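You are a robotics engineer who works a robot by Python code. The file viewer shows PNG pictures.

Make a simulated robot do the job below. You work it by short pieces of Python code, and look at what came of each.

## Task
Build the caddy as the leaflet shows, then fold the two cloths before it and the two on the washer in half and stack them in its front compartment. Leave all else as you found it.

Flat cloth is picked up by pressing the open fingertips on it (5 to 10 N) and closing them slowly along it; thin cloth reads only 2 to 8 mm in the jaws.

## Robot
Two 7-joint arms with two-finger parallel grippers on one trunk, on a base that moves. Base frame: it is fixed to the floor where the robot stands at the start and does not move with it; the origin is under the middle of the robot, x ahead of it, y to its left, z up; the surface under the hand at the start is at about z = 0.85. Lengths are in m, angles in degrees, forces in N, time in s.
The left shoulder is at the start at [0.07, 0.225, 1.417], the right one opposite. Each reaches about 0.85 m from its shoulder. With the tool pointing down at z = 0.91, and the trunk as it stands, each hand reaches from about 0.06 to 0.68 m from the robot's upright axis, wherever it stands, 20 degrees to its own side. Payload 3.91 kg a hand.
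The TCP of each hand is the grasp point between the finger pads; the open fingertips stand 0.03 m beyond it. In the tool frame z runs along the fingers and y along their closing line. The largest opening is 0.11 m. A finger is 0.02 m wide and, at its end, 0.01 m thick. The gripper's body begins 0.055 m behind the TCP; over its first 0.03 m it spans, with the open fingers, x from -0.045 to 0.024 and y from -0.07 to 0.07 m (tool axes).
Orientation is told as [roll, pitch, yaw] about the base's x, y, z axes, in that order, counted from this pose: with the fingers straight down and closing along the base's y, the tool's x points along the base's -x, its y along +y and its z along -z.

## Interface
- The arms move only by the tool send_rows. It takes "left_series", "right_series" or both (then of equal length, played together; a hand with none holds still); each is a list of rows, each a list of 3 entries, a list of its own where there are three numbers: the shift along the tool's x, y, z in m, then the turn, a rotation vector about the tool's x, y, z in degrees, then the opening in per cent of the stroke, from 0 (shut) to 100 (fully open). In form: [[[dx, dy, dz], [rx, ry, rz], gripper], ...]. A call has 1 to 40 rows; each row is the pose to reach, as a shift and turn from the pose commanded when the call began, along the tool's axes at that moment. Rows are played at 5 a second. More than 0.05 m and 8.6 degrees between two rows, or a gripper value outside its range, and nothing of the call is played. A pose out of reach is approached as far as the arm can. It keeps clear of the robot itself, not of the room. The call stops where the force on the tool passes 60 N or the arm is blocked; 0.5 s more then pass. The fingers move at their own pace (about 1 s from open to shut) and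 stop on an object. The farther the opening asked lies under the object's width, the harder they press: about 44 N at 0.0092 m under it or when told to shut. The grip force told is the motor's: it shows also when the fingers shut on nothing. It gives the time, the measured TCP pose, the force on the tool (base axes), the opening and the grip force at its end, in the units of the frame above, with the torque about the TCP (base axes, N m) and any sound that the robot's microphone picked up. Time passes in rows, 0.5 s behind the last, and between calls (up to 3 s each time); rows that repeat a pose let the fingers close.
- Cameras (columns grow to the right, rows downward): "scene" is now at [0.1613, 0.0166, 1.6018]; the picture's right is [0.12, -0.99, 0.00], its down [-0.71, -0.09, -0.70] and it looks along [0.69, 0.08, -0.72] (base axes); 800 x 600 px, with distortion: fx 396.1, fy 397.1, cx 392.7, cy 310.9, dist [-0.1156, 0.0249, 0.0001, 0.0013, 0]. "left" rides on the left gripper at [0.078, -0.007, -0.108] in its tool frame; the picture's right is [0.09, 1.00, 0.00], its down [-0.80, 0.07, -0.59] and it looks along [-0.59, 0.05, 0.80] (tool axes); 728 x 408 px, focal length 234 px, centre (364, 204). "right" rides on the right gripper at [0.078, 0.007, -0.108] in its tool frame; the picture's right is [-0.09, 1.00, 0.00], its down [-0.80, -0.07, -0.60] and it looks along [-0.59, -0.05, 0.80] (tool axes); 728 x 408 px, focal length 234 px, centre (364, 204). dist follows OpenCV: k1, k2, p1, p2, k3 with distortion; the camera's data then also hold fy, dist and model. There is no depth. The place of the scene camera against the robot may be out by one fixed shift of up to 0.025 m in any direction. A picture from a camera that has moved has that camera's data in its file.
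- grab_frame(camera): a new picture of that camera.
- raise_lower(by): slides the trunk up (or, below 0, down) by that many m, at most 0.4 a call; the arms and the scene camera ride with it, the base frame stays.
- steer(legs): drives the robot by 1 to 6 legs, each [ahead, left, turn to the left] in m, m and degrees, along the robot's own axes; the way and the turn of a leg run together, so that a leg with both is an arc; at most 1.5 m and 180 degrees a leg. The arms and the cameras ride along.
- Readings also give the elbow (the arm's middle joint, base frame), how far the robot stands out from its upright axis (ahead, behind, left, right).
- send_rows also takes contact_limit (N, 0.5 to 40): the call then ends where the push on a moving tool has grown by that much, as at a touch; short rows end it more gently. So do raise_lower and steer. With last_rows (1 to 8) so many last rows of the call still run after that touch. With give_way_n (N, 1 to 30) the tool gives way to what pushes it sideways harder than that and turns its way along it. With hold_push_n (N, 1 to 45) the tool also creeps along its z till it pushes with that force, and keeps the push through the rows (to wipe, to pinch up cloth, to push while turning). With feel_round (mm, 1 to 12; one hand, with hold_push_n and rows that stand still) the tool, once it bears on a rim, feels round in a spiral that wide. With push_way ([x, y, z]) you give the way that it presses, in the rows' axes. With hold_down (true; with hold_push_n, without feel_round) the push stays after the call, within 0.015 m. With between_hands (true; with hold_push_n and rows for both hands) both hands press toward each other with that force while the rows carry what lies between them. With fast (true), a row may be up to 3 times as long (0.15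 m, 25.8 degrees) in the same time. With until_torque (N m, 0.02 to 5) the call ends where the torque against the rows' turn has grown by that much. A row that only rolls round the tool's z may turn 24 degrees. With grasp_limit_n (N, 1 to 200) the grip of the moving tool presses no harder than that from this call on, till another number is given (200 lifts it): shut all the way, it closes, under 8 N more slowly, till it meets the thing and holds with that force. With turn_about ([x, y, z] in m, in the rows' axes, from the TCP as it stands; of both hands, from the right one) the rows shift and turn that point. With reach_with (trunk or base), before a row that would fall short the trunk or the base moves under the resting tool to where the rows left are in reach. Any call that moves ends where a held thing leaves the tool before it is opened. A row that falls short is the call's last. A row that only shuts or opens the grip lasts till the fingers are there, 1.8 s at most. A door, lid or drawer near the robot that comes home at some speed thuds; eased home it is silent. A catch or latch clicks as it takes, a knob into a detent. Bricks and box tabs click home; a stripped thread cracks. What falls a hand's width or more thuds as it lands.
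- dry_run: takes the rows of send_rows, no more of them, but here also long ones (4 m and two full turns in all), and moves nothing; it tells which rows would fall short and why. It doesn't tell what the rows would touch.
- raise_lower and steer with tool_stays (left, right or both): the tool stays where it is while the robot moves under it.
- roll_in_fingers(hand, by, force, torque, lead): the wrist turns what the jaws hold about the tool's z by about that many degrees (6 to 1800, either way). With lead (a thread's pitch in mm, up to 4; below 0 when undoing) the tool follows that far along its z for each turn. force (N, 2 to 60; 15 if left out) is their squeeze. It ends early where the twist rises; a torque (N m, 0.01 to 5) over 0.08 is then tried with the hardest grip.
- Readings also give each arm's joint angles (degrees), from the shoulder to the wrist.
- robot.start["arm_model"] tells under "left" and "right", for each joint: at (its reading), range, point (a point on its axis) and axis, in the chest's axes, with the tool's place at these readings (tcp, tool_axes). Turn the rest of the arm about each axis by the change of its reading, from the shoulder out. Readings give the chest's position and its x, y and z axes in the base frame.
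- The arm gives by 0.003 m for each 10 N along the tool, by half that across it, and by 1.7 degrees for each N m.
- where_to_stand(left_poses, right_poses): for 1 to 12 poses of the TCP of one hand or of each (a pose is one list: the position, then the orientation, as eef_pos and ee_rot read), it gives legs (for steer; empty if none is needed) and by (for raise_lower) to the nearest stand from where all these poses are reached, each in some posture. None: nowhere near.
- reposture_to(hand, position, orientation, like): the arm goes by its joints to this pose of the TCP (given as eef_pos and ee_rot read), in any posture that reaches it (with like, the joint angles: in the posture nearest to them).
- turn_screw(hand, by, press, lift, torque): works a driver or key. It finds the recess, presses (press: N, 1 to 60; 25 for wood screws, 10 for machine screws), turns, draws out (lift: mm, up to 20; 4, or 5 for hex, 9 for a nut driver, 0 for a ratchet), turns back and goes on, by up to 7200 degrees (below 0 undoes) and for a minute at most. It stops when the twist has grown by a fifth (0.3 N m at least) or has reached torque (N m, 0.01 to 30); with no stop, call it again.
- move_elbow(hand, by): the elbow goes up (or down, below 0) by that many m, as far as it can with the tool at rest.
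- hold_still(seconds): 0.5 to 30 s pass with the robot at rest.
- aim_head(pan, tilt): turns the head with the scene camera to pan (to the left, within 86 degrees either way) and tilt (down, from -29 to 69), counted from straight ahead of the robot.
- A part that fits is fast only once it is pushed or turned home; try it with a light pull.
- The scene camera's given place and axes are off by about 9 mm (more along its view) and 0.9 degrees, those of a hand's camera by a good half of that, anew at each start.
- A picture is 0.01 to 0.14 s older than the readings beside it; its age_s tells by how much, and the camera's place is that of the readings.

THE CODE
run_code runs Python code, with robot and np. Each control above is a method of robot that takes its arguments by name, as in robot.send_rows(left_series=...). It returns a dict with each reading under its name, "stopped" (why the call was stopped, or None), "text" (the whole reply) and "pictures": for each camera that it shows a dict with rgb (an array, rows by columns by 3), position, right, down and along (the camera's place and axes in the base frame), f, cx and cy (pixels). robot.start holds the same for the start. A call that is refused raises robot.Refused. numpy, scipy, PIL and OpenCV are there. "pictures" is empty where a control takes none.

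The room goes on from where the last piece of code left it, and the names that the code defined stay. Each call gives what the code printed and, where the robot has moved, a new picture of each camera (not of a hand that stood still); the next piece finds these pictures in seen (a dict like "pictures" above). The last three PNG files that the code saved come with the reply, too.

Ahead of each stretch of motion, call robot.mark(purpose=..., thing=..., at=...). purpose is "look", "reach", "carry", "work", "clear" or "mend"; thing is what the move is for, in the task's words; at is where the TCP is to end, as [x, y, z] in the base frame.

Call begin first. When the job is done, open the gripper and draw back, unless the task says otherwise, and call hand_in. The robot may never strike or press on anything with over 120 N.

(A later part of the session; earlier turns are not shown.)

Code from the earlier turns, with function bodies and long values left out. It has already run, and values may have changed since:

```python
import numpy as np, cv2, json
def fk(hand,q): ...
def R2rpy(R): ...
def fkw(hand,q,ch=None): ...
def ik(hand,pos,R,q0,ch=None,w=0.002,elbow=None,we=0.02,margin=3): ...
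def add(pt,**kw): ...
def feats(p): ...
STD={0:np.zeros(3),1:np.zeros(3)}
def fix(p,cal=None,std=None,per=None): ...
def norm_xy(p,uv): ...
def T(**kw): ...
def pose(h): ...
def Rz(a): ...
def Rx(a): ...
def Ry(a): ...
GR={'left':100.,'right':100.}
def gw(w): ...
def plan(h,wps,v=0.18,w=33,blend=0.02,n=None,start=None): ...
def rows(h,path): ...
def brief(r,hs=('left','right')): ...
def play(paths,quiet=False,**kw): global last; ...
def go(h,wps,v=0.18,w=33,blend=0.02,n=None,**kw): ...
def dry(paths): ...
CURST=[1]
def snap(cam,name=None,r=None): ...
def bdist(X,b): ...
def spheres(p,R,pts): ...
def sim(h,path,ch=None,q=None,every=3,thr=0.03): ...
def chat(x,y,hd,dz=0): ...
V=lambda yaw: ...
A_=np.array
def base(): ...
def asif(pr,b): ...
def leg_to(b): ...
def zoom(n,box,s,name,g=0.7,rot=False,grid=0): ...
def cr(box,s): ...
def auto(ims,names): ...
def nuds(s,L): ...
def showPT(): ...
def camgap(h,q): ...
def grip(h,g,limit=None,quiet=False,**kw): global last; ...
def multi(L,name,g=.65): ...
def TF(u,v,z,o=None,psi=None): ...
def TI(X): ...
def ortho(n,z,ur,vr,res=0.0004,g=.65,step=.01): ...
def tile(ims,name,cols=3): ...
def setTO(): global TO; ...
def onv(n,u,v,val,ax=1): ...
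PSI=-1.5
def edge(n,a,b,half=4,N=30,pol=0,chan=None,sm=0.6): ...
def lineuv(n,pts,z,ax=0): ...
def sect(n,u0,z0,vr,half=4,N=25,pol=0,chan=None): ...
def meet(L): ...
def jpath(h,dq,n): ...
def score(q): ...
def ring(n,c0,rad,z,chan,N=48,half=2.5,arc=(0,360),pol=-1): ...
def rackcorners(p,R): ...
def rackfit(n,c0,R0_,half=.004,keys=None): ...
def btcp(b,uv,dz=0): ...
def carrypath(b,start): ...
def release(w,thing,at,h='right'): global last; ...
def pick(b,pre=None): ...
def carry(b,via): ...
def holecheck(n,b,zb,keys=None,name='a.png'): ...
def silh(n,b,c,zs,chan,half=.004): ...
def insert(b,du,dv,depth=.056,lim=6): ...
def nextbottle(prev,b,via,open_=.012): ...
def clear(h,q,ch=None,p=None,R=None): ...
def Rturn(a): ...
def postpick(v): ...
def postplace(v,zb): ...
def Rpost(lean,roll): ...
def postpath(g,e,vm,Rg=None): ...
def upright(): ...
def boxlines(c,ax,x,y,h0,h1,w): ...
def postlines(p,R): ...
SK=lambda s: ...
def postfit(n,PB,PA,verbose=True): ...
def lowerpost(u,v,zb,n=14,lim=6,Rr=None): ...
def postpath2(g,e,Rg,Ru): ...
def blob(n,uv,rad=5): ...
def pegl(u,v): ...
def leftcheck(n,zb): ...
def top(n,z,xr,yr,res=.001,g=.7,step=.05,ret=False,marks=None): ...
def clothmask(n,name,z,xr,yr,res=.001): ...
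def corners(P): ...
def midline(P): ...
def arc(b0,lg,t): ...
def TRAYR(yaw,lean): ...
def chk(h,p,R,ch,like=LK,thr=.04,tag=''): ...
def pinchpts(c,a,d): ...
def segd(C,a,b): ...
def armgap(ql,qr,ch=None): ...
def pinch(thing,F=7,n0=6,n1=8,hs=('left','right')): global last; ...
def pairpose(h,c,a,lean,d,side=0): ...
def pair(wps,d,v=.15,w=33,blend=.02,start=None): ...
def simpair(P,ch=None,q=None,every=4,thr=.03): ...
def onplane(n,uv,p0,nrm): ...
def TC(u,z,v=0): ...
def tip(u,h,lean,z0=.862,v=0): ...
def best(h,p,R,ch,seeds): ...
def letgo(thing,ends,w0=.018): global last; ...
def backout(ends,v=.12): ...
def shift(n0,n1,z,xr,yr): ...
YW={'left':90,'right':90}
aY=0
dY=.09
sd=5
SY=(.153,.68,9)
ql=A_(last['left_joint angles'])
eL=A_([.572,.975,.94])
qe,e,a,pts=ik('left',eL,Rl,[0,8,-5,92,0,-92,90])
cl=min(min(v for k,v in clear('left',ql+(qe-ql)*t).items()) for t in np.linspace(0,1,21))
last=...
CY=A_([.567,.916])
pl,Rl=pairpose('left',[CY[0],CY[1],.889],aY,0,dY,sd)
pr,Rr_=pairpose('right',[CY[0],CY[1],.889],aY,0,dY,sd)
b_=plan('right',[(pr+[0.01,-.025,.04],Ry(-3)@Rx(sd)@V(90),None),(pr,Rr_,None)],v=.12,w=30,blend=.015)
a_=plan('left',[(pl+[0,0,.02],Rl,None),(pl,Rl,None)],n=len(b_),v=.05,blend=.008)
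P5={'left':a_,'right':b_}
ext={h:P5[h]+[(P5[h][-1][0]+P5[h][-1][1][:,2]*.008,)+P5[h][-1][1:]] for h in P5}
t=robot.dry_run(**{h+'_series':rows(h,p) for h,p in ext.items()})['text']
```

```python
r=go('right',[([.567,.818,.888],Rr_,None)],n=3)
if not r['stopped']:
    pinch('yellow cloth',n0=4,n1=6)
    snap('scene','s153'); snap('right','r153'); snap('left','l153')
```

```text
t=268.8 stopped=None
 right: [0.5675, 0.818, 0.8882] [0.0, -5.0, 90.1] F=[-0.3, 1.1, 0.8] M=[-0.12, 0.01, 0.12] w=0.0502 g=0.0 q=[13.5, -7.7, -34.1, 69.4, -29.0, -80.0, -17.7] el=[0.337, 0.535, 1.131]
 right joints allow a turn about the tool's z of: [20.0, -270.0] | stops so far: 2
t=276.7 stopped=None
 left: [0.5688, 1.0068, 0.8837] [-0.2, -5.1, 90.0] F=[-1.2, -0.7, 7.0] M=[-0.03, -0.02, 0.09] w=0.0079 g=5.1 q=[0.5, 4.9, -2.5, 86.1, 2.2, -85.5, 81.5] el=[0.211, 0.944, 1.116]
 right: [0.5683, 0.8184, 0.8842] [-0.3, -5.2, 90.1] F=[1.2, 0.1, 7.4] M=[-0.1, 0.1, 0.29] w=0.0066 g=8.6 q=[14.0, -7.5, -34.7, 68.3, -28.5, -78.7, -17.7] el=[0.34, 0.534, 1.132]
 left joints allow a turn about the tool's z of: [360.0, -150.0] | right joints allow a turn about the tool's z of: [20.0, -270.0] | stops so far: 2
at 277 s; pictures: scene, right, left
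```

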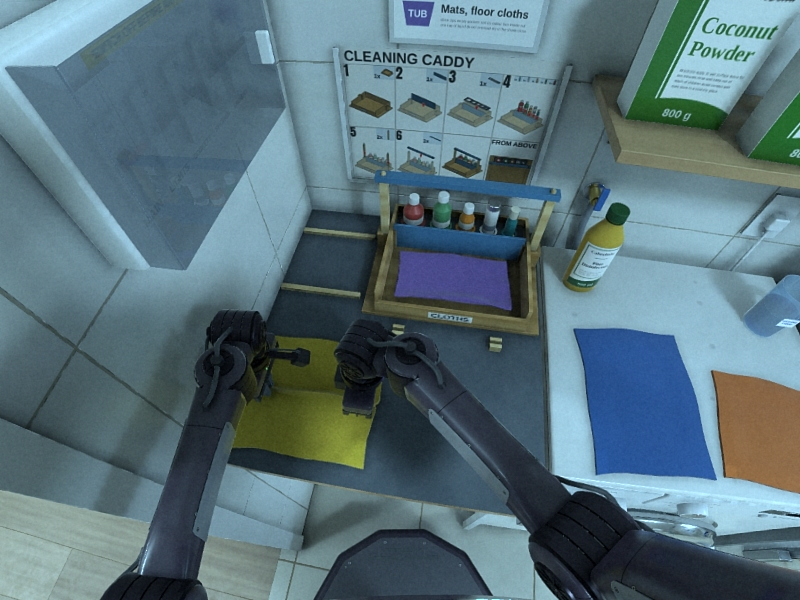

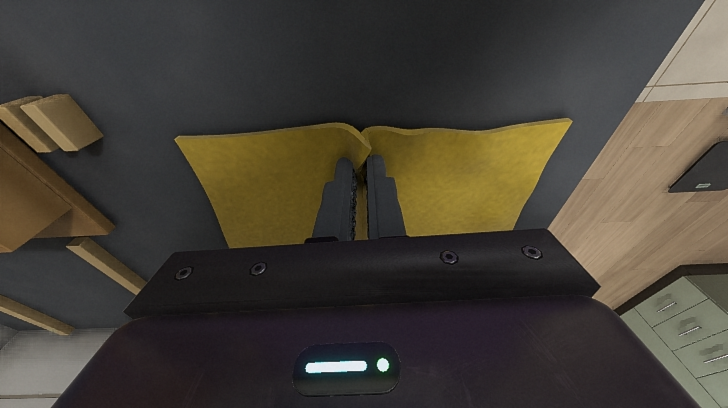

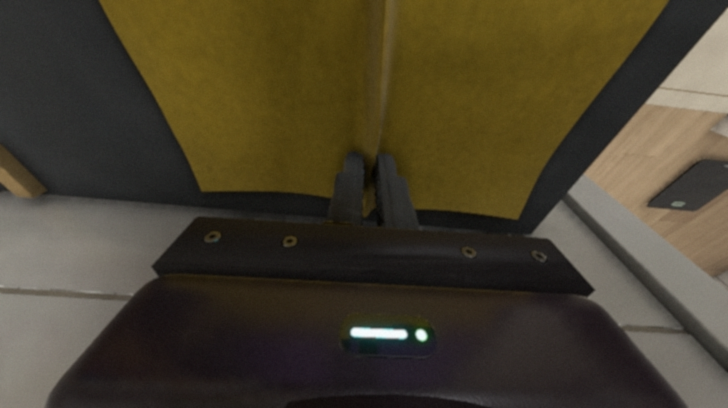

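```python
dY=.0935; cy=(pose('left')[0]+pose('right')[0])/2; print(cy)
liftY=[(cy+[0,-.012,.04],0,2,0,sd),(cy+[.025,-.09,.105],0,16,0,sd),([.66,.75,1.055],-1,34,0,sd)]
rest=[(TC(-.25,1.066,-.004),PSI,40,0,sd),(tip(-.104,.127,42,z0=.872,v=-.004),PSI,42,0,sd)]
Pl=pair(liftY+rest,dY,v=.12); Q2=simpair(Pl,every=2,thr=.04); dry(Pl)
```

```text
[0.5685 0.9126 0.884 ]
0  | [0.569 1.006 0.885] [  1   5  -2  85   2 -85  81] {'lwall': 0.012}  | [0.568 0.818 0.886] [ 15  -8 -35  67 -28 -79 -18] {}  gap 0.033
2  | [0.569 0.996 0.912] [  0   5  -3  91   3 -88  82] {'lwall': 0.022}  | [0.569 0.809 0.912] [ 12  -7 -33  75 -30 -83 -17] {'cam': 0.036, 'trunk': 0.037}  gap 0.032
4  | [0.577 0.968 0.946] [ -2   5  -7  99   4 -89  85] {}  | [0.577 0.78  0.946] [  9  -3 -33  86 -32 -87 -17] {'cam': 0.031}  gap 0.031
6  | [0.588 0.933 0.975] [ -3   7 -14 105   7 -87  90] {'fuse': 0.033}  | [0.588 0.746 0.975] [  7   3 -32  97 -33 -87 -16] {'cam': 0.03}  gap 0.031
8  | [0.608 0.901 1.003] [ -1   9 -21 108   9 -85  95] {'fuse': 0.037}  | [0.607 0.714 1.002] [  6  10 -32 104 -33 -86 -16] {'cam': 0.032}  gap 0.031
10  | [0.634 0.872 1.029] [  3  12 -28 108  12 -81  99] {}  | [0.633 0.685 1.029] [  8  17 -32 109 -32 -83 -14] {'cam': 0.037}  gap 0.031
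12  | [0.663 0.845 1.051] [  9  13 -35 106  16 -78 103] {'lwall': 0.035}  | [0.661 0.657 1.051] [ 11  24 -32 112 -30 -79 -13] {}  gap 0.032
14  | [0.701 0.819 1.058] [ 16  10 -39  99  17 -76 105] {'lwall': 0.031}  | [0.698 0.631 1.058] [ 12  26 -29 109 -31 -74 -15] {}  gap 0.032
16  | [0.74  0.794 1.062] [ 22   5 -41  89  17 -73 106] {}  | [0.737 0.606 1.062] [ 15  27 -25 104 -33 -69 -17] {}  gap 0.032
18  | [0.781 0.77  1.064] [ 29   0 -42  79  17 -68 107] {}  | [0.777 0.582 1.064] [ 19  28 -24  98 -32 -64 -19] {}  gap 0.032
20  | [0.823 0.76  1.055] [ 34  -5 -39  65  14 -62 109] {}  | [0.819 0.573 1.055] [ 24  28 -26  89 -29 -59 -23] {}  gap 0.031
22  | [0.867 0.759 1.039] [ 43 -11 -36  47  11 -52 110] {}  | [0.863 0.572 1.039] [ 31  25 -30  77 -24 -53 -27] {}  gap 0.031
24  | [0.908 0.758 1.025] [ 62 -20 -37   8   2 -35 123] {}  | [0.903 0.571 1.025] [ 38  22 -33  63 -21 -47 -31] {}  gap 0.032
25  | [0.916 0.758 1.022] [ 62 -20 -40   7   0 -33 126] {} ERR 0.008 | [0.911 0.571 1.022] [ 39  21 -34  60 -20 -45 -32] {}  gap 0.035
26  | [0.918 0.758 1.021] [ 62 -20 -40   7   0 -33 126] {} ERR 0.009 | [0.913 0.571 1.021] [ 40  21 -34  59 -20 -45 -32] {}  gap 0.036
left hand would fall short: row 25, 26, 27 (row 25: the arm would meet the robot's body; short by 0.01 m and 0.0 degrees; the last pose is in reach with the trunk moved by -0.05 m; with reach_with the robot looks for a place from which the rows are in reach)
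at 277 s; pictures: scene
```

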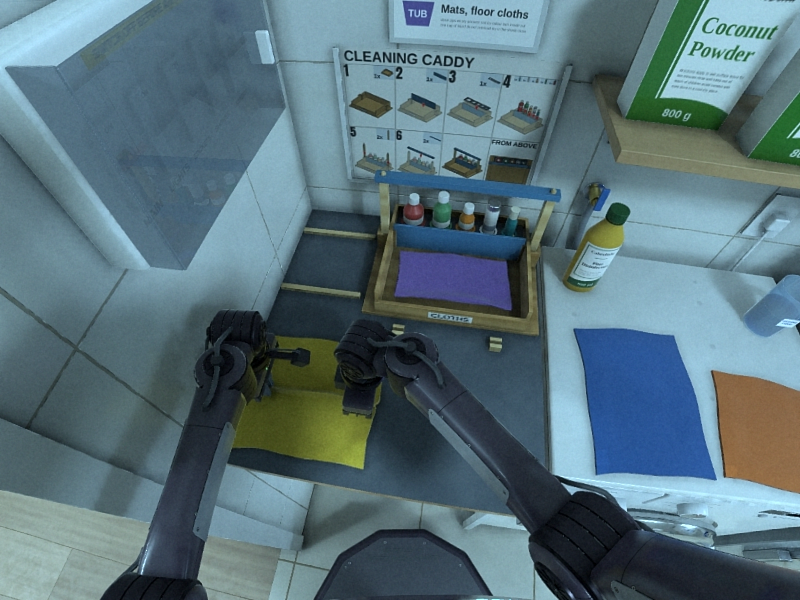

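```python
liftY=[(cy+[0,-.012,.04],0,2,0,sd),(cy+[.025,-.085,.105],1.5,16,0,sd),([.655,.765,1.052],7,34,0,sd)]
Pl=pair(liftY,dY,v=.12); Q2=simpair(Pl,every=3,thr=.04)
t=robot.dry_run(**{h+'_series':rows(h,p) for h,p in Pl.items()})['text']; print(t)
SP=(.155,.655,0); ch0=chat(*SP); ok=t.startswith('every row')
for h in Q2:
    p,R,pts=fkw(h,Q2[h],ch0); c=clear(h,Q2[h],ch0); print('back',h,p.round(3),pts[3].round(2),{k:round(v,3) for k,v in c.items() if v<.06}); ok&=min(c.values())>.02
if ok:
    robot.mark(purpose="work",thing="yellow cloth",at=[float(x) for x in Pl['right'][-1][0]])
    r=play(Pl); snap('scene','s154'); snap('right','r154'); snap('left','l154')
    ch0=chat(*SP); print({h:{k:round(v,3) for k,v in clear(h,A_(last[h+'_joint angles']),ch0).items() if v<.06} for h in YW})
```

```text
0  | [0.569 1.006 0.885] [  1   5  -2  85   2 -85  81] {'lwall': 0.012}  | [0.568 0.818 0.886] [ 15  -8 -35  67 -28 -79 -18] {}  gap 0.033
3  | [0.571 0.988 0.925] [ -1   5  -4  94   3 -89  83] {'lwall': 0.029}  | [0.572 0.8   0.928] [ 11  -6 -33  79 -31 -85 -17] {'cam': 0.033, 'trunk': 0.037}  gap 0.033
6  | [0.584 0.943 0.969] [ -3   7 -12 104   7 -88  89] {'fuse': 0.034}  | [0.589 0.753 0.972] [  7   2 -32  95 -33 -87 -17] {'cam': 0.031}  gap 0.034
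9  | [0.609 0.9   1.01 ] [  0  13 -24 109  13 -84 100] {'fuse': 0.039}  | [0.622 0.712 1.012] [  8  11 -31 105 -35 -83 -18] {'cam': 0.036}  gap 0.033
12  | [0.639 0.863 1.046] [ 10  20 -40 109  21 -81 112] {'lwall': 0.015}  | [0.66  0.678 1.046] [ 10  20 -31 110 -34 -76 -19] {}  gap 0.031
14  | [0.644 0.858 1.052] [ 12  21 -43 109  23 -81 113] {'lwall': 0.004}  | [0.666 0.672 1.052] [ 11  22 -31 110 -33 -74 -19] {}  gap 0.031
every row is in reach
back left [0.663 0.753 1.055] [0.3  0.97 1.14] {'lwall': 0.024}
back right [0.657 0.566 1.054] [0.29 0.32 1.14] {'cam': 0.047}
t=280.7 stopped=None
 left: [0.6432, 0.8556, 1.0479] [-33.8, -4.5, 99.7] F=[2.3, -0.1, 1.1] M=[-0.12, 0.4, 0.18] w=0.004 g=40.0 q=[12.6, 22.0, -45.5, 109.3, 25.1, -81.4, 113.1] el=[0.252, 1.025, 1.141]
 right: [0.6655, 0.6718, 1.0495] [-33.7, -4.2, 99.6] F=[1.6, -0.4, -1.3] M=[-0.06, -0.02, 0.42] w=0.0059 g=4.7 q=[10.1, 22.3, -30.5, 111.1, -34.0, -74.6, -18.3] el=[0.343, 0.378, 1.141]
 left joints allow a turn about the tool's z of: [360.0, -130.0] | right joints allow a turn about the tool's z of: [200.0, -260.0] | the left forearm leant on something, up to 18 N | stops so far: 2
{'left': {'lwall': 0.021}, 'right': {'cam': 0.047}}
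at 281 s; pictures: scene, right, left
```

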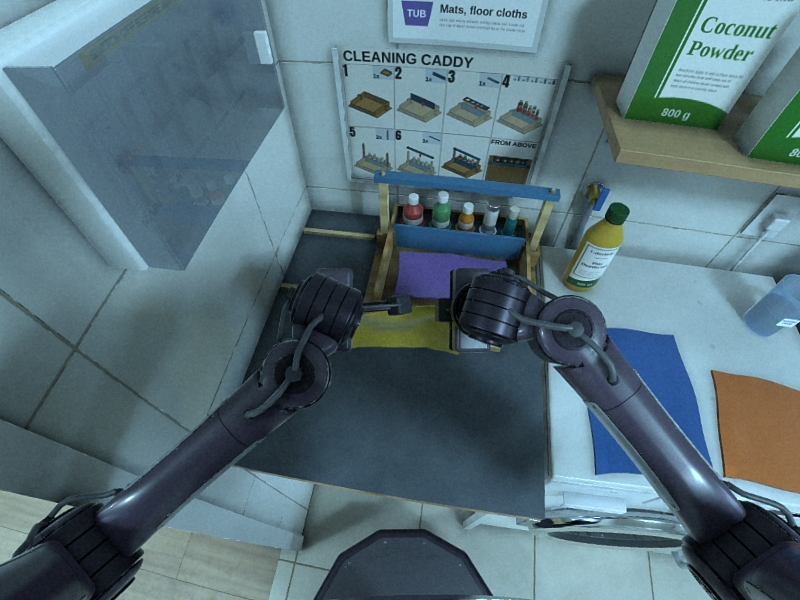

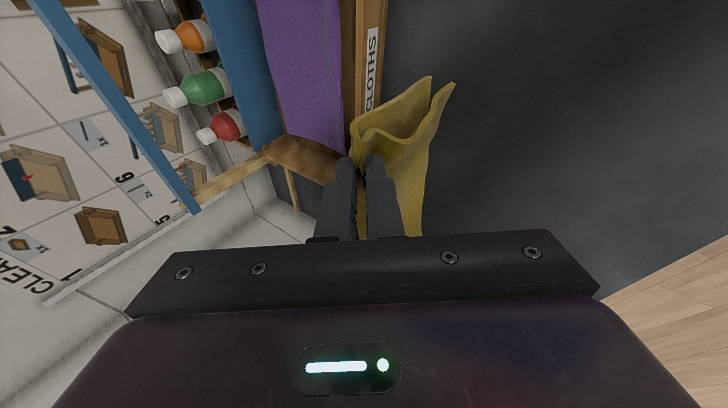

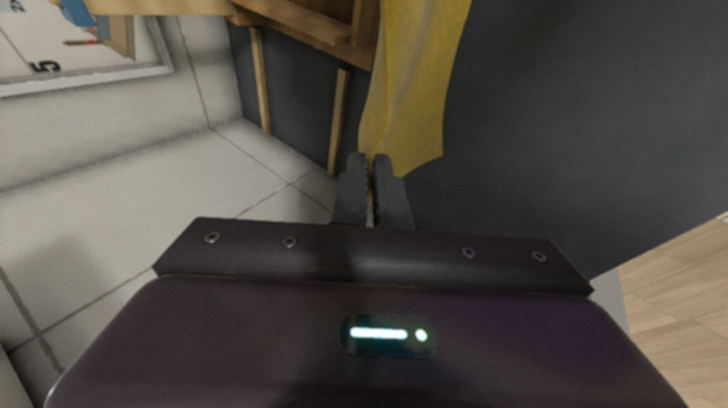

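```python
robot.mark(purpose="mend",thing="yellow cloth",at=[float(x) for x in pose('left')[0]])
last=robot.move_elbow(hand='left',by=-0.02); brief(last)
b0=base(); lg=leg_to(SP)
for t in np.linspace(0,1,5):
    ch=chat(*arc(b0,lg,t)); print(t,{h:{k:round(v,3) for k,v in clear(h,A_(last[h+'_joint angles']),ch).items() if v<.06} for h in YW})
```

```text
t=282.7 stopped=None
 left: [0.6439, 0.8557, 1.0475] [-33.8, -4.5, 99.7] F=[1.6, -1.3, 0.1] M=[-0.05, 0.25, 0.26] w=0.004 g=40.3 q=[11.1, 10.0, -45.2, 104.6, 66.4, -76.5, 68.4] el=[0.257, 0.964, 1.126]
 right: [0.6661, 0.6724, 1.0493] [-33.7, -4.2, 99.5] F=[2.3, 0.6, -1.8] M=[-0.13, 0.03, 0.41] w=0.0059 g=5.1 q=[10.2, 22.4, -30.7, 111.2, -33.8, -74.6, -18.2] el=[0.343, 0.378, 1.142]
 the left forearm leant on something, up to 7 N | stops so far: 2
0.0 {'left': {'lwall': 0.047}, 'right': {'cam': 0.047}}
0.25 {'left': {'lwall': 0.053}, 'right': {'cam': 0.047}}
0.5 {'left': {}, 'right': {'cam': 0.047}}
0.75 {'left': {}, 'right': {'cam': 0.047}}
1.0 {'left': {}, 'right': {'cam': 0.047}}
at 283 s; pictures: scene
```

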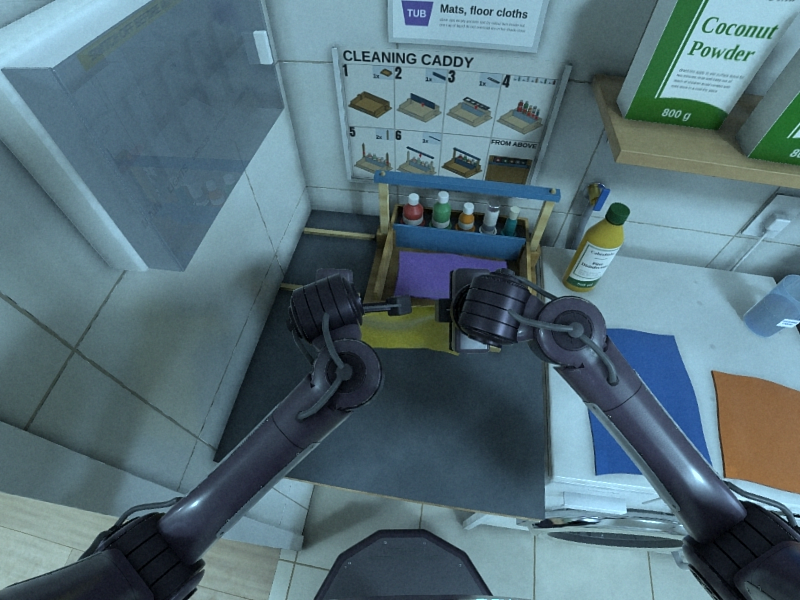

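```python
robot.mark(purpose="carry",thing="yellow cloth",at=[float(x) for x in tip(-.212,.016,40,z0=.876,v=-.098)])
last=robot.steer(legs=[leg_to(SP)]); brief(last); print(base())
CURST[0]=6; STD[6]=np.zeros(3); snap('scene','s155'); snap('right','r155'); snap('left','l155')
for n in ('s155',):
    print(n,'Lpeg',shift('s149',n,1.067,(.945,.99),(.80,.86)),'Rpeg',shift('s149',n,1.067,(.935,.98),(.47,.53)),'wall',shift('s149',n,.85,(.97,1.02),(.89,1.0)))
zoom('r155',(300,50,480,250),4,'a.png'); zoom('s155',(300,220,500,370),5,'b.png',g=.6)
```

```text
t=284.5 stopped=None
 left: [0.6617, 0.7532, 1.048] [-33.9, -4.4, 91.2] F=[0.9, -1.6, 1.4] M=[-0.07, 0.29, 0.22] w=0.004 g=39.8 q=[11.1, 10.1, -45.2, 104.8, 66.4, -76.5, 68.7] el=[0.296, 0.92, 1.126]
 right: [0.6562, 0.568, 1.0493] [-33.7, -4.2, 90.9] F=[1.9, 0.5, -1.3] M=[-0.12, 0.06, 0.24] w=0.0059 g=4.9 q=[10.2, 22.4, -30.7, 111.2, -33.9, -74.5, -18.2] el=[0.292, 0.326, 1.142]
 stops so far: 2
[0.1569 0.6572 0.1   ]
s155 Lpeg (np.float64(-0.001), np.float64(0.0), 0.97) Rpeg (np.float64(0.0), np.float64(0.001), 0.99) wall (np.float64(0.0), np.float64(0.004), 0.98)
at 285 s; pictures: scene, right, left, a.png, b.png
```

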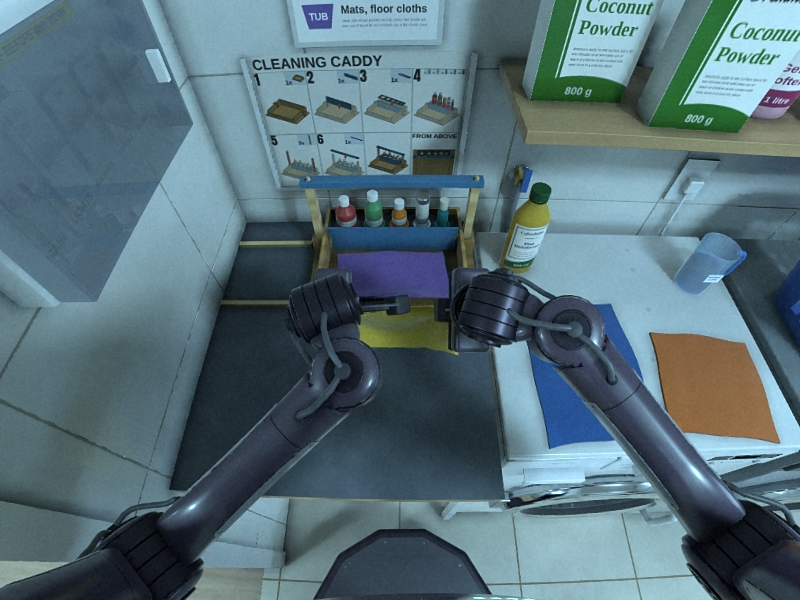

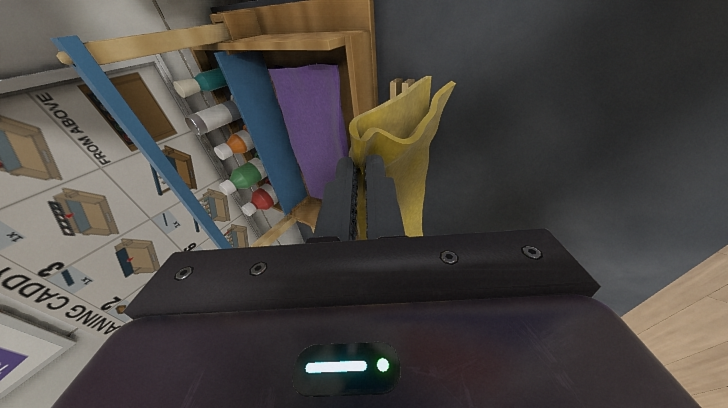

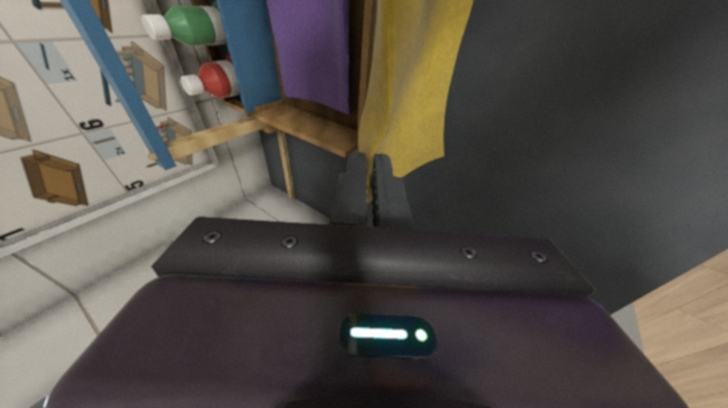

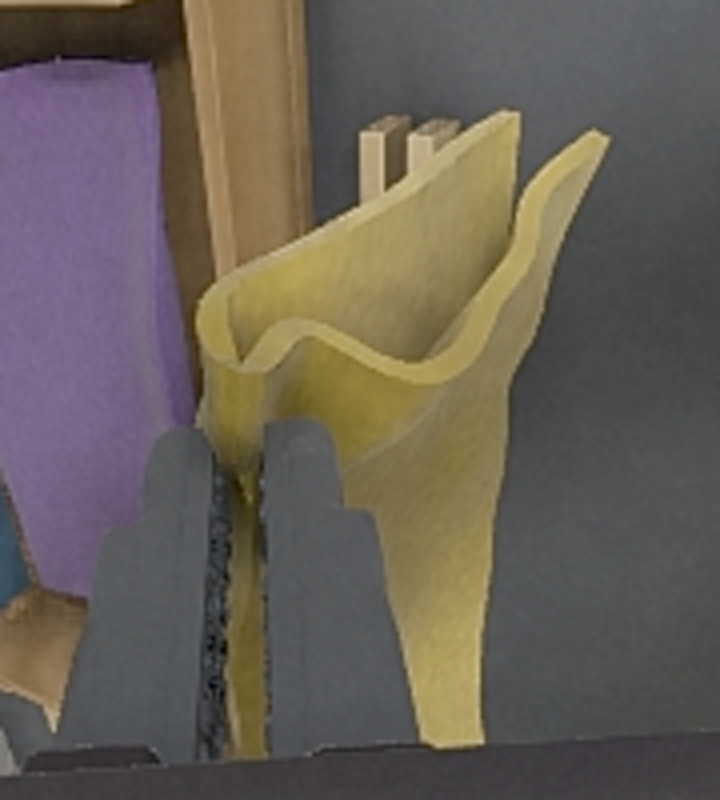

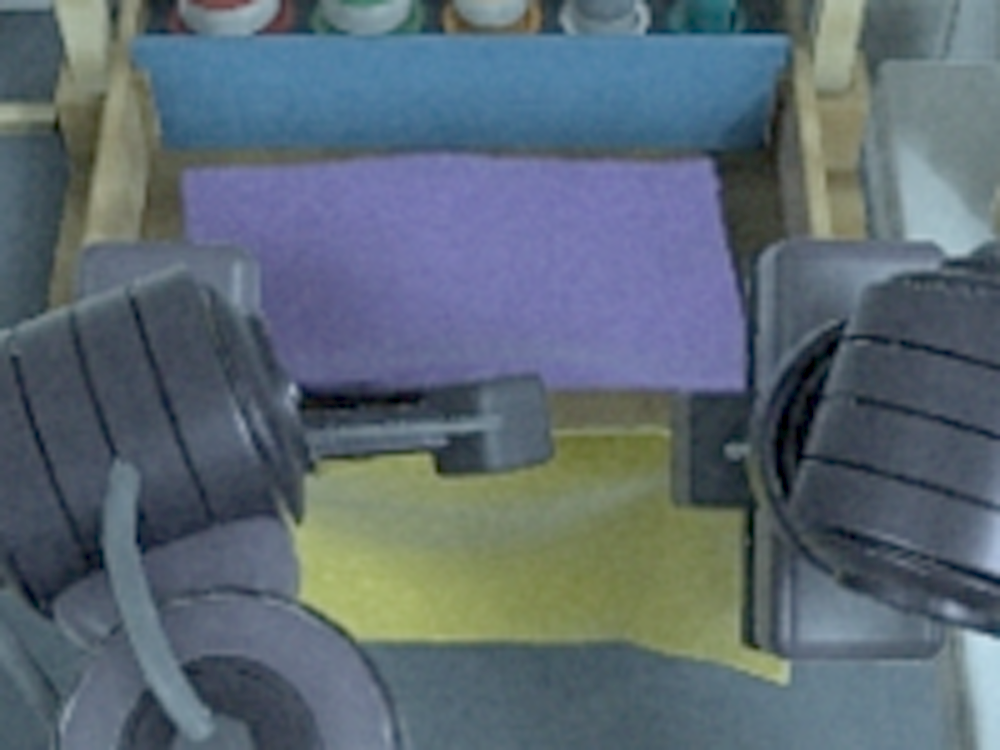

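```python
def simmin(P,ch=None,q=None):
    Q={h:A_(last[h+'_joint angles']) if q is None else q[h] for h in P}; m={}
    for i in range(len(P['left'])):
        for h in P:
            p,R,_=P[h][i]; Q[h],e,a,pts=ik(h,p,R,Q[h],ch,margin=1.5)
            for k,v in list(clear(h,Q[h],ch).items())+[('err',-e+.05 if e>.002 else 1)]: m[h[0]+':'+k]=min(m.get(h[0]+':'+k,9),v)
        m['gap']=min(m.get('gap',9),armgap(Q['left'],Q['right'],ch))
    print({k:round(float(v),3) for k,v in m.items() if v<.05},{h:Q[h].round().astype(int).tolist() for h in Q}); return m,Q
def safe(P,ign=('tray',),lim=.02):
    m,Q=simmin(P); t=robot.dry_run(**{h+'_series':rows(h,p[::-1][::max(1,int(np.ceil(len(p)/40)))][::-1]) for h,p in P.items()})['text']; print(t)
    return t.startswith('every row') and all(v>=lim for k,v in m.items() if k.split(':')[-1] not in ign) and not any(k.endswith('err') and v<.5 for k,v in m.items())
dY=.0945
P2=pair([(TC(-.26,1.066,-.004),PSI,40,0,sd),(tip(-.102,.127,42,z0=.872,v=-.004),PSI,42,0,sd)],dY,v=.12)
if safe(P2):
    r=play(P2); snap('scene','s156'); snap('right','r156'); snap('left','l156')
```

```text
{'l:handle': 0.041, 'r:shelf': 0.048, 'r:ybottle': 0.044, 'r:handle': 0.043, 'r:cam': 0.047, 'gap': 0.029} {'left': [46, -12, -9, 36, 20, -41, 86], 'right': [51, 5, -44, 41, -16, -40, -35]}
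every row is in reach
t=289.1 stopped=None
 left: [0.9199, 0.7598, 1.0215] [-42.1, -3.8, 91.6] F=[0.2, -3.5, 0.6] M=[-0.08, 0.16, 0.23] w=0.004 g=40.0 q=[43.5, -12.5, -8.9, 40.4, 21.6, -42.0, 83.2] el=[0.44, 0.814, 1.217]
 right: [0.9147, 0.5711, 1.0217] [-41.9, -3.5, 91.9] F=[2.4, 2.7, -1.8] M=[-0.23, -0.15, 0.39] w=0.0059 g=5.1 q=[49.7, 6.8, -44.0, 45.0, -17.4, -41.7, -33.2] el=[0.463, 0.41, 1.232]
 left joints allow a turn about the tool's z of: [360.0, -10.0] | right joints allow a turn about the tool's z of: [120.0, -240.0] | stops so far: 2
at 290 s; pictures: scene, right, left
```

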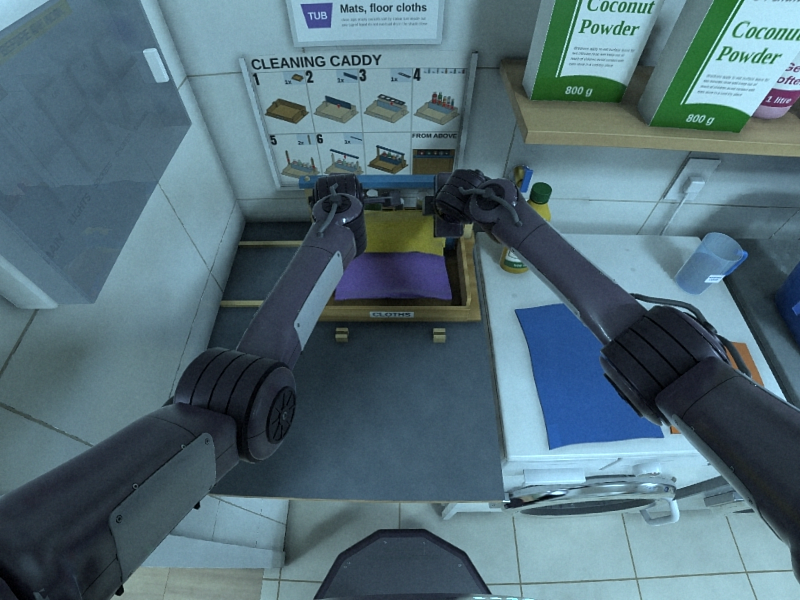

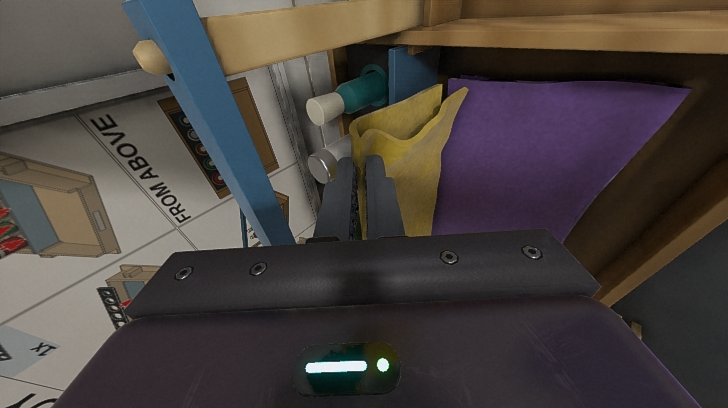

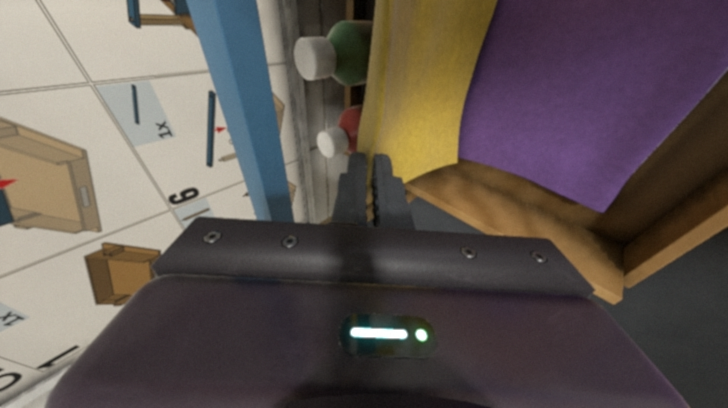

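```python
P3=pair([(tip(-.143,.098,42,z0=.872,v=-.004),PSI,42,0,sd),(tip(-.216,.021,42,z0=.872,v=-.004),PSI,42,0,sd)],dY,v=.07,blend=.008)
if safe(P3):
    r=play(P3); snap('scene','s157'); snap('right','r157'); snap('left','l157')
    zoom('r157',(240,70,440,250),5,'a.png',g=.55); zoom('l157',(240,0,480,240),4,'b.png',g=.55); zoom('s157',(300,220,480,330),6,'c.png',g=.6)
```

```text
{'l:tray': 0.021, 'l:handle': 0.039, 'r:shelf': 0.049, 'r:ybottle': 0.046, 'r:tray': 0.025, 'r:handle': 0.042, 'gap': 0.033} {'left': [19, -11, -12, 59, 23, -36, 82], 'right': [32, 15, -54, 62, -4, -41, -31]}
every row is in reach
t=292.9 stopped=None
 left: [0.805, 0.7619, 0.9152] [-42.1, -3.6, 92.0] F=[1.1, -2.5, 1.1] M=[-0.16, 0.32, 0.3] w=0.004 g=39.5 q=[18.9, -6.8, -18.8, 59.8, 22.0, -38.2, 90.2] el=[0.339, 0.84, 1.141]
 right: [0.8011, 0.5728, 0.9148] [-42.3, -3.6, 92.0] F=[2.7, 2.7, 0.0] M=[-0.23, -0.05, 0.36] w=0.0059 g=5.0 q=[31.6, 16.0, -54.2, 63.0, -3.2, -40.3, -31.0] el=[0.389, 0.364, 1.172]
 left joints allow a turn about the tool's z of: [360.0, 0.0] | right joints allow a turn about the tool's z of: [100.0, -240.0] | stops so far: 2
at 293 s; pictures: scene, right, left, a.png, b.png, c.png
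```

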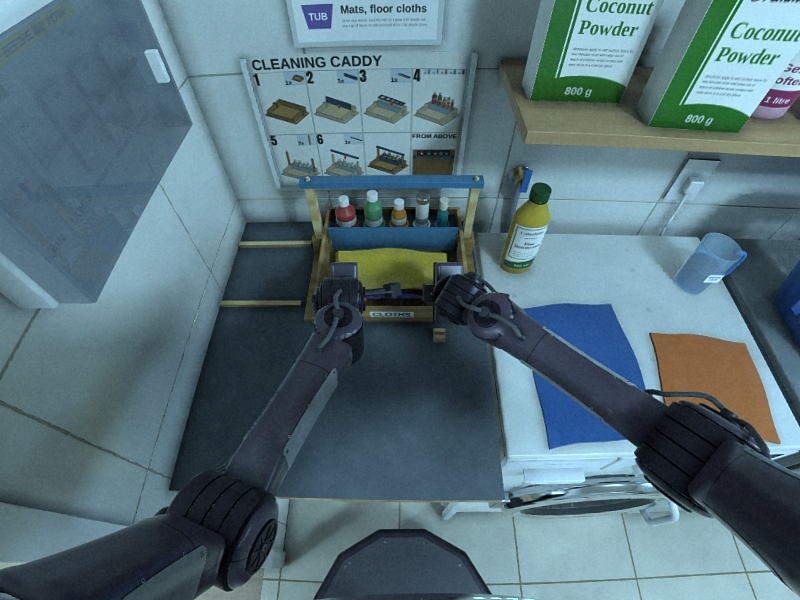

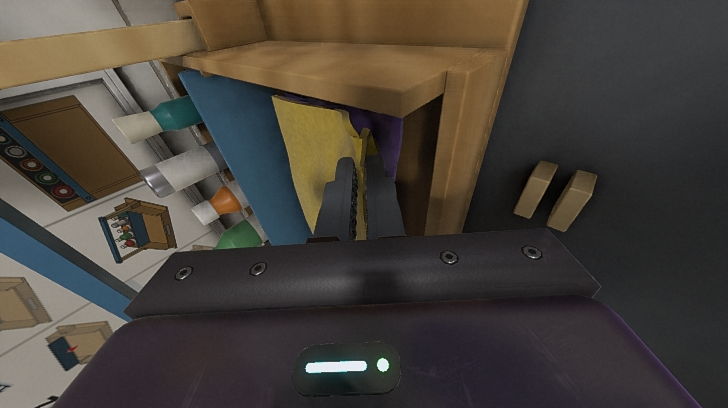

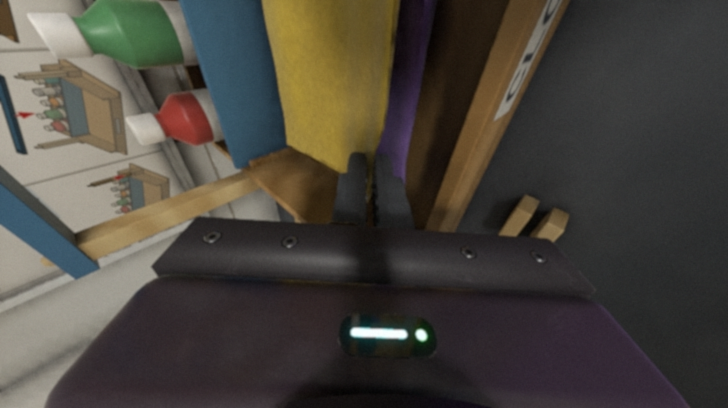

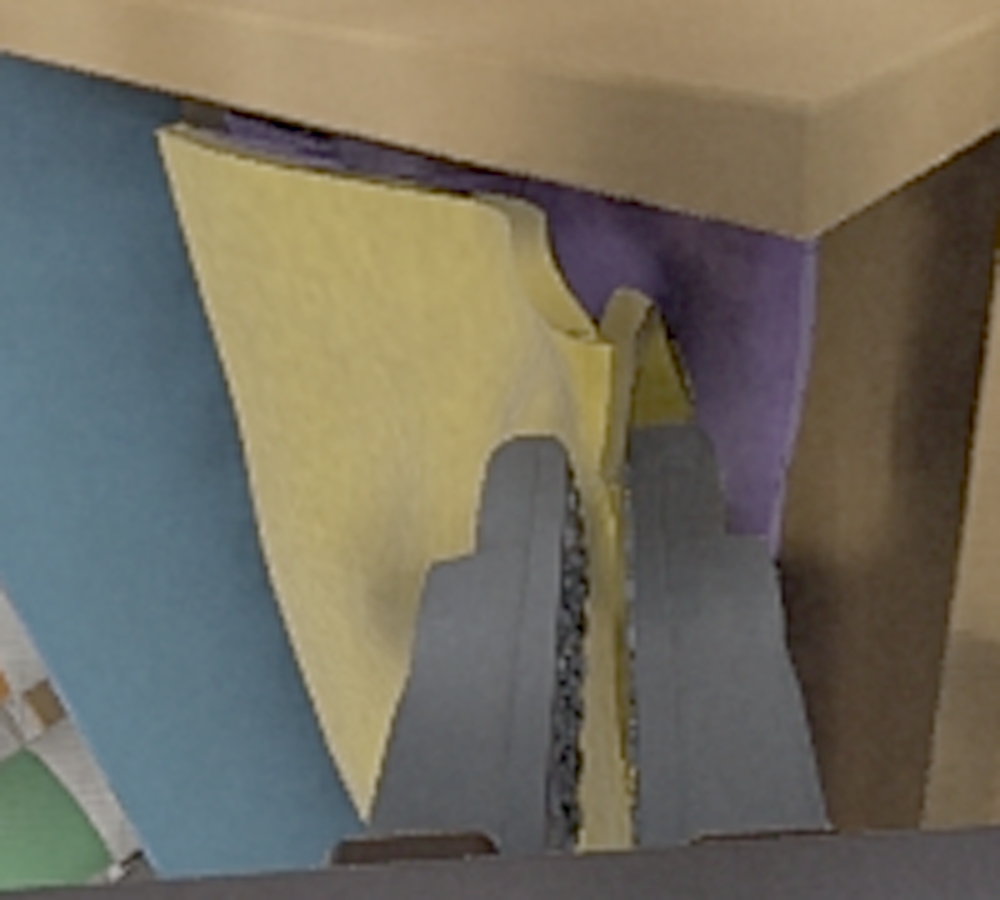

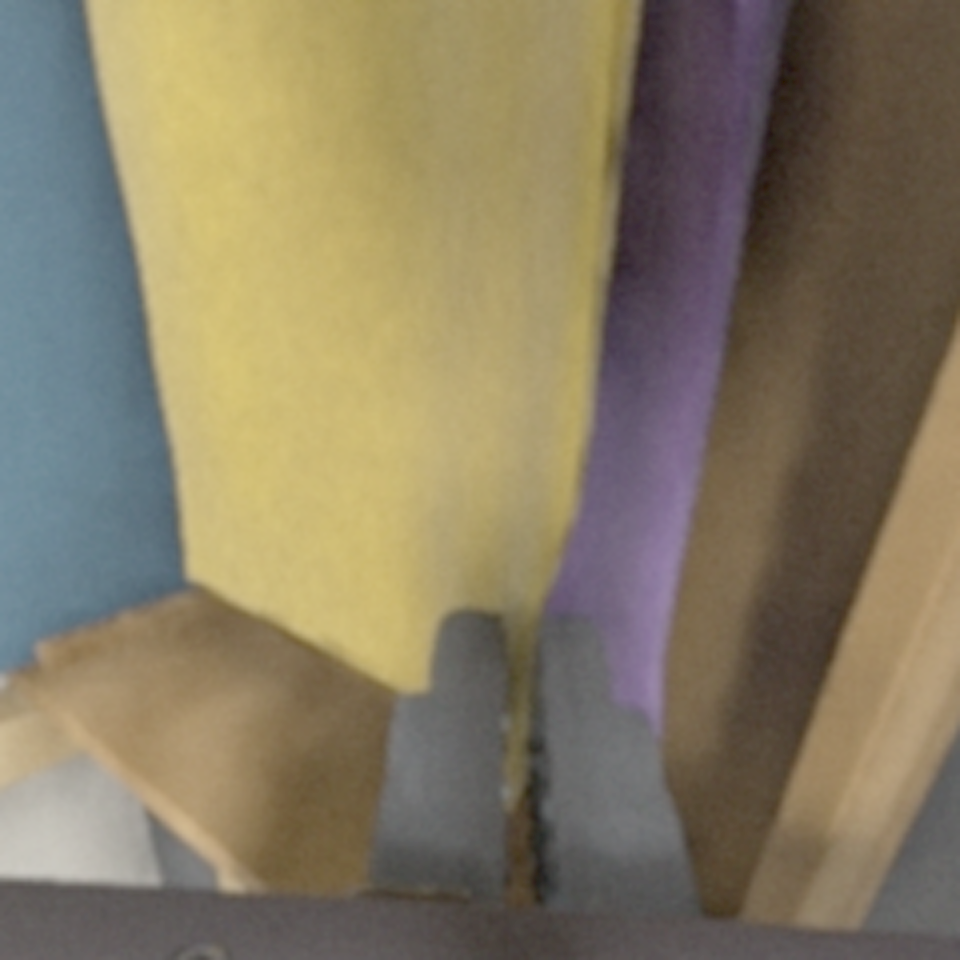

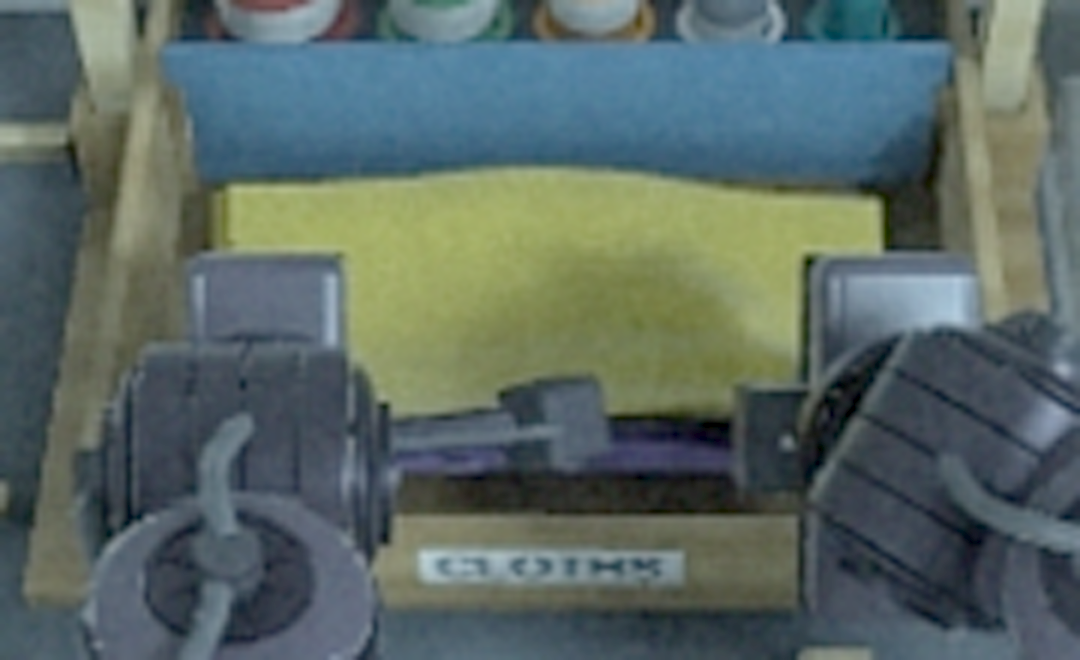

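```python
def backout(ends,w0=.02,v=.12):
    W={}
    for h in ends:
        p,R=pose(h); p1=p-R[:,2]*.028+[0,0,.002]; W[h]=[(p1,R,gw(w0)),(p1+[-.018,0,.04],R,gw(w0)),(ends[h][0],ends[h][1],gw(.05))]
    n=max(len(plan(h,W[h],v,33,.01)) for h in W)
    return {h:plan(h,W[h],v,33,.01,n=n) for h in W}
ends={'left':(A_([.70,.79,1.01]),Rz(PSI)@Ry(-34)@V(90)),'right':(A_([.715,.525,1.0]),Rz(PSI)@Ry(-34)@V(90))}
if safe(backout(ends)):
    letgo('yellow cloth',ends,.02)
    r=play(backout(ends))
    snap('scene','s158'); snap('right','r158'); snap('left','l158')
    print('Lpeg',shift('s155','s158',1.067,(.945,.99),(.80,.86)),'Rpeg',shift('s155','s158',1.067,(.935,.98),(.47,.53)))
    zoom('r158',(230,60,450,250),5,'a.png',g=.55); zoom('s158',(300,220,480,330),6,'c.png',g=.6)
```

```text
{'l:tray': 0.036, 'l:trunk': 0.033, 'r:tray': 0.035, 'gap': 0.034} {'left': [1, -1, -17, 100, 24, -67, 80], 'right': [18, 25, -36, 96, -22, -66, -26]}
every row is in reach
t=294.7 stopped=None
 left: [0.8058, 0.7617, 0.9151] [-42.0, -3.7, 92.0] F=[0.2, -1.1, 1.0] M=[-0.13, -0.02, 0.22] w=0.0201 g=0.1 q=[19.2, -6.8, -18.8, 59.4, 22.0, -38.2, 90.3] el=[0.34, 0.839, 1.141]
 right: [0.8013, 0.5725, 0.9147] [-42.3, -3.7, 92.0] F=[3.3, 0.1, -0.3] M=[-0.18, 0.1, 0.34] w=0.0198 g=0.1 q=[31.6, 16.0, -54.1, 62.9, -3.4, -40.3, -31.0] el=[0.389, 0.364, 1.172]
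 left joints allow a turn about the tool's z of: [360.0, 0.0] | right joints allow a turn about the tool's z of: [100.0, -240.0] | stops so far: 2
t=297.0 stopped=None
 left: [0.7001, 0.7898, 1.0093] [-34.4, 0.0, 88.7] F=[-0.3, -0.6, -0.2] M=[0.04, -0.11, 0.19] w=0.0498 g=0.1 q=[0.5, -1.2, -18.2, 101.0, 26.1, -66.1, 79.2] el=[0.246, 0.869, 1.116]
 right: [0.7152, 0.5255, 1.0001] [-33.9, -0.4, 88.4] F=[1.4, 0.4, -1.0] M=[-0.19, -0.09, 0.21] w=0.0498 g=0.1 q=[17.5, 26.0, -35.8, 96.4, -24.1, -66.1, -24.1] el=[0.324, 0.311, 1.158]
 left joints allow a turn about the tool's z of: [360.0, -20.0] | right joints allow a turn about the tool's z of: [150.0, -250.0] | stops so far: 2
Lpeg (np.float64(0.0005), np.float64(-0.001), 0.96) Rpeg (np.float64(0.0), np.float64(-0.001), 0.98)
at 297 s; pictures: scene, right, left, a.png, c.png
```

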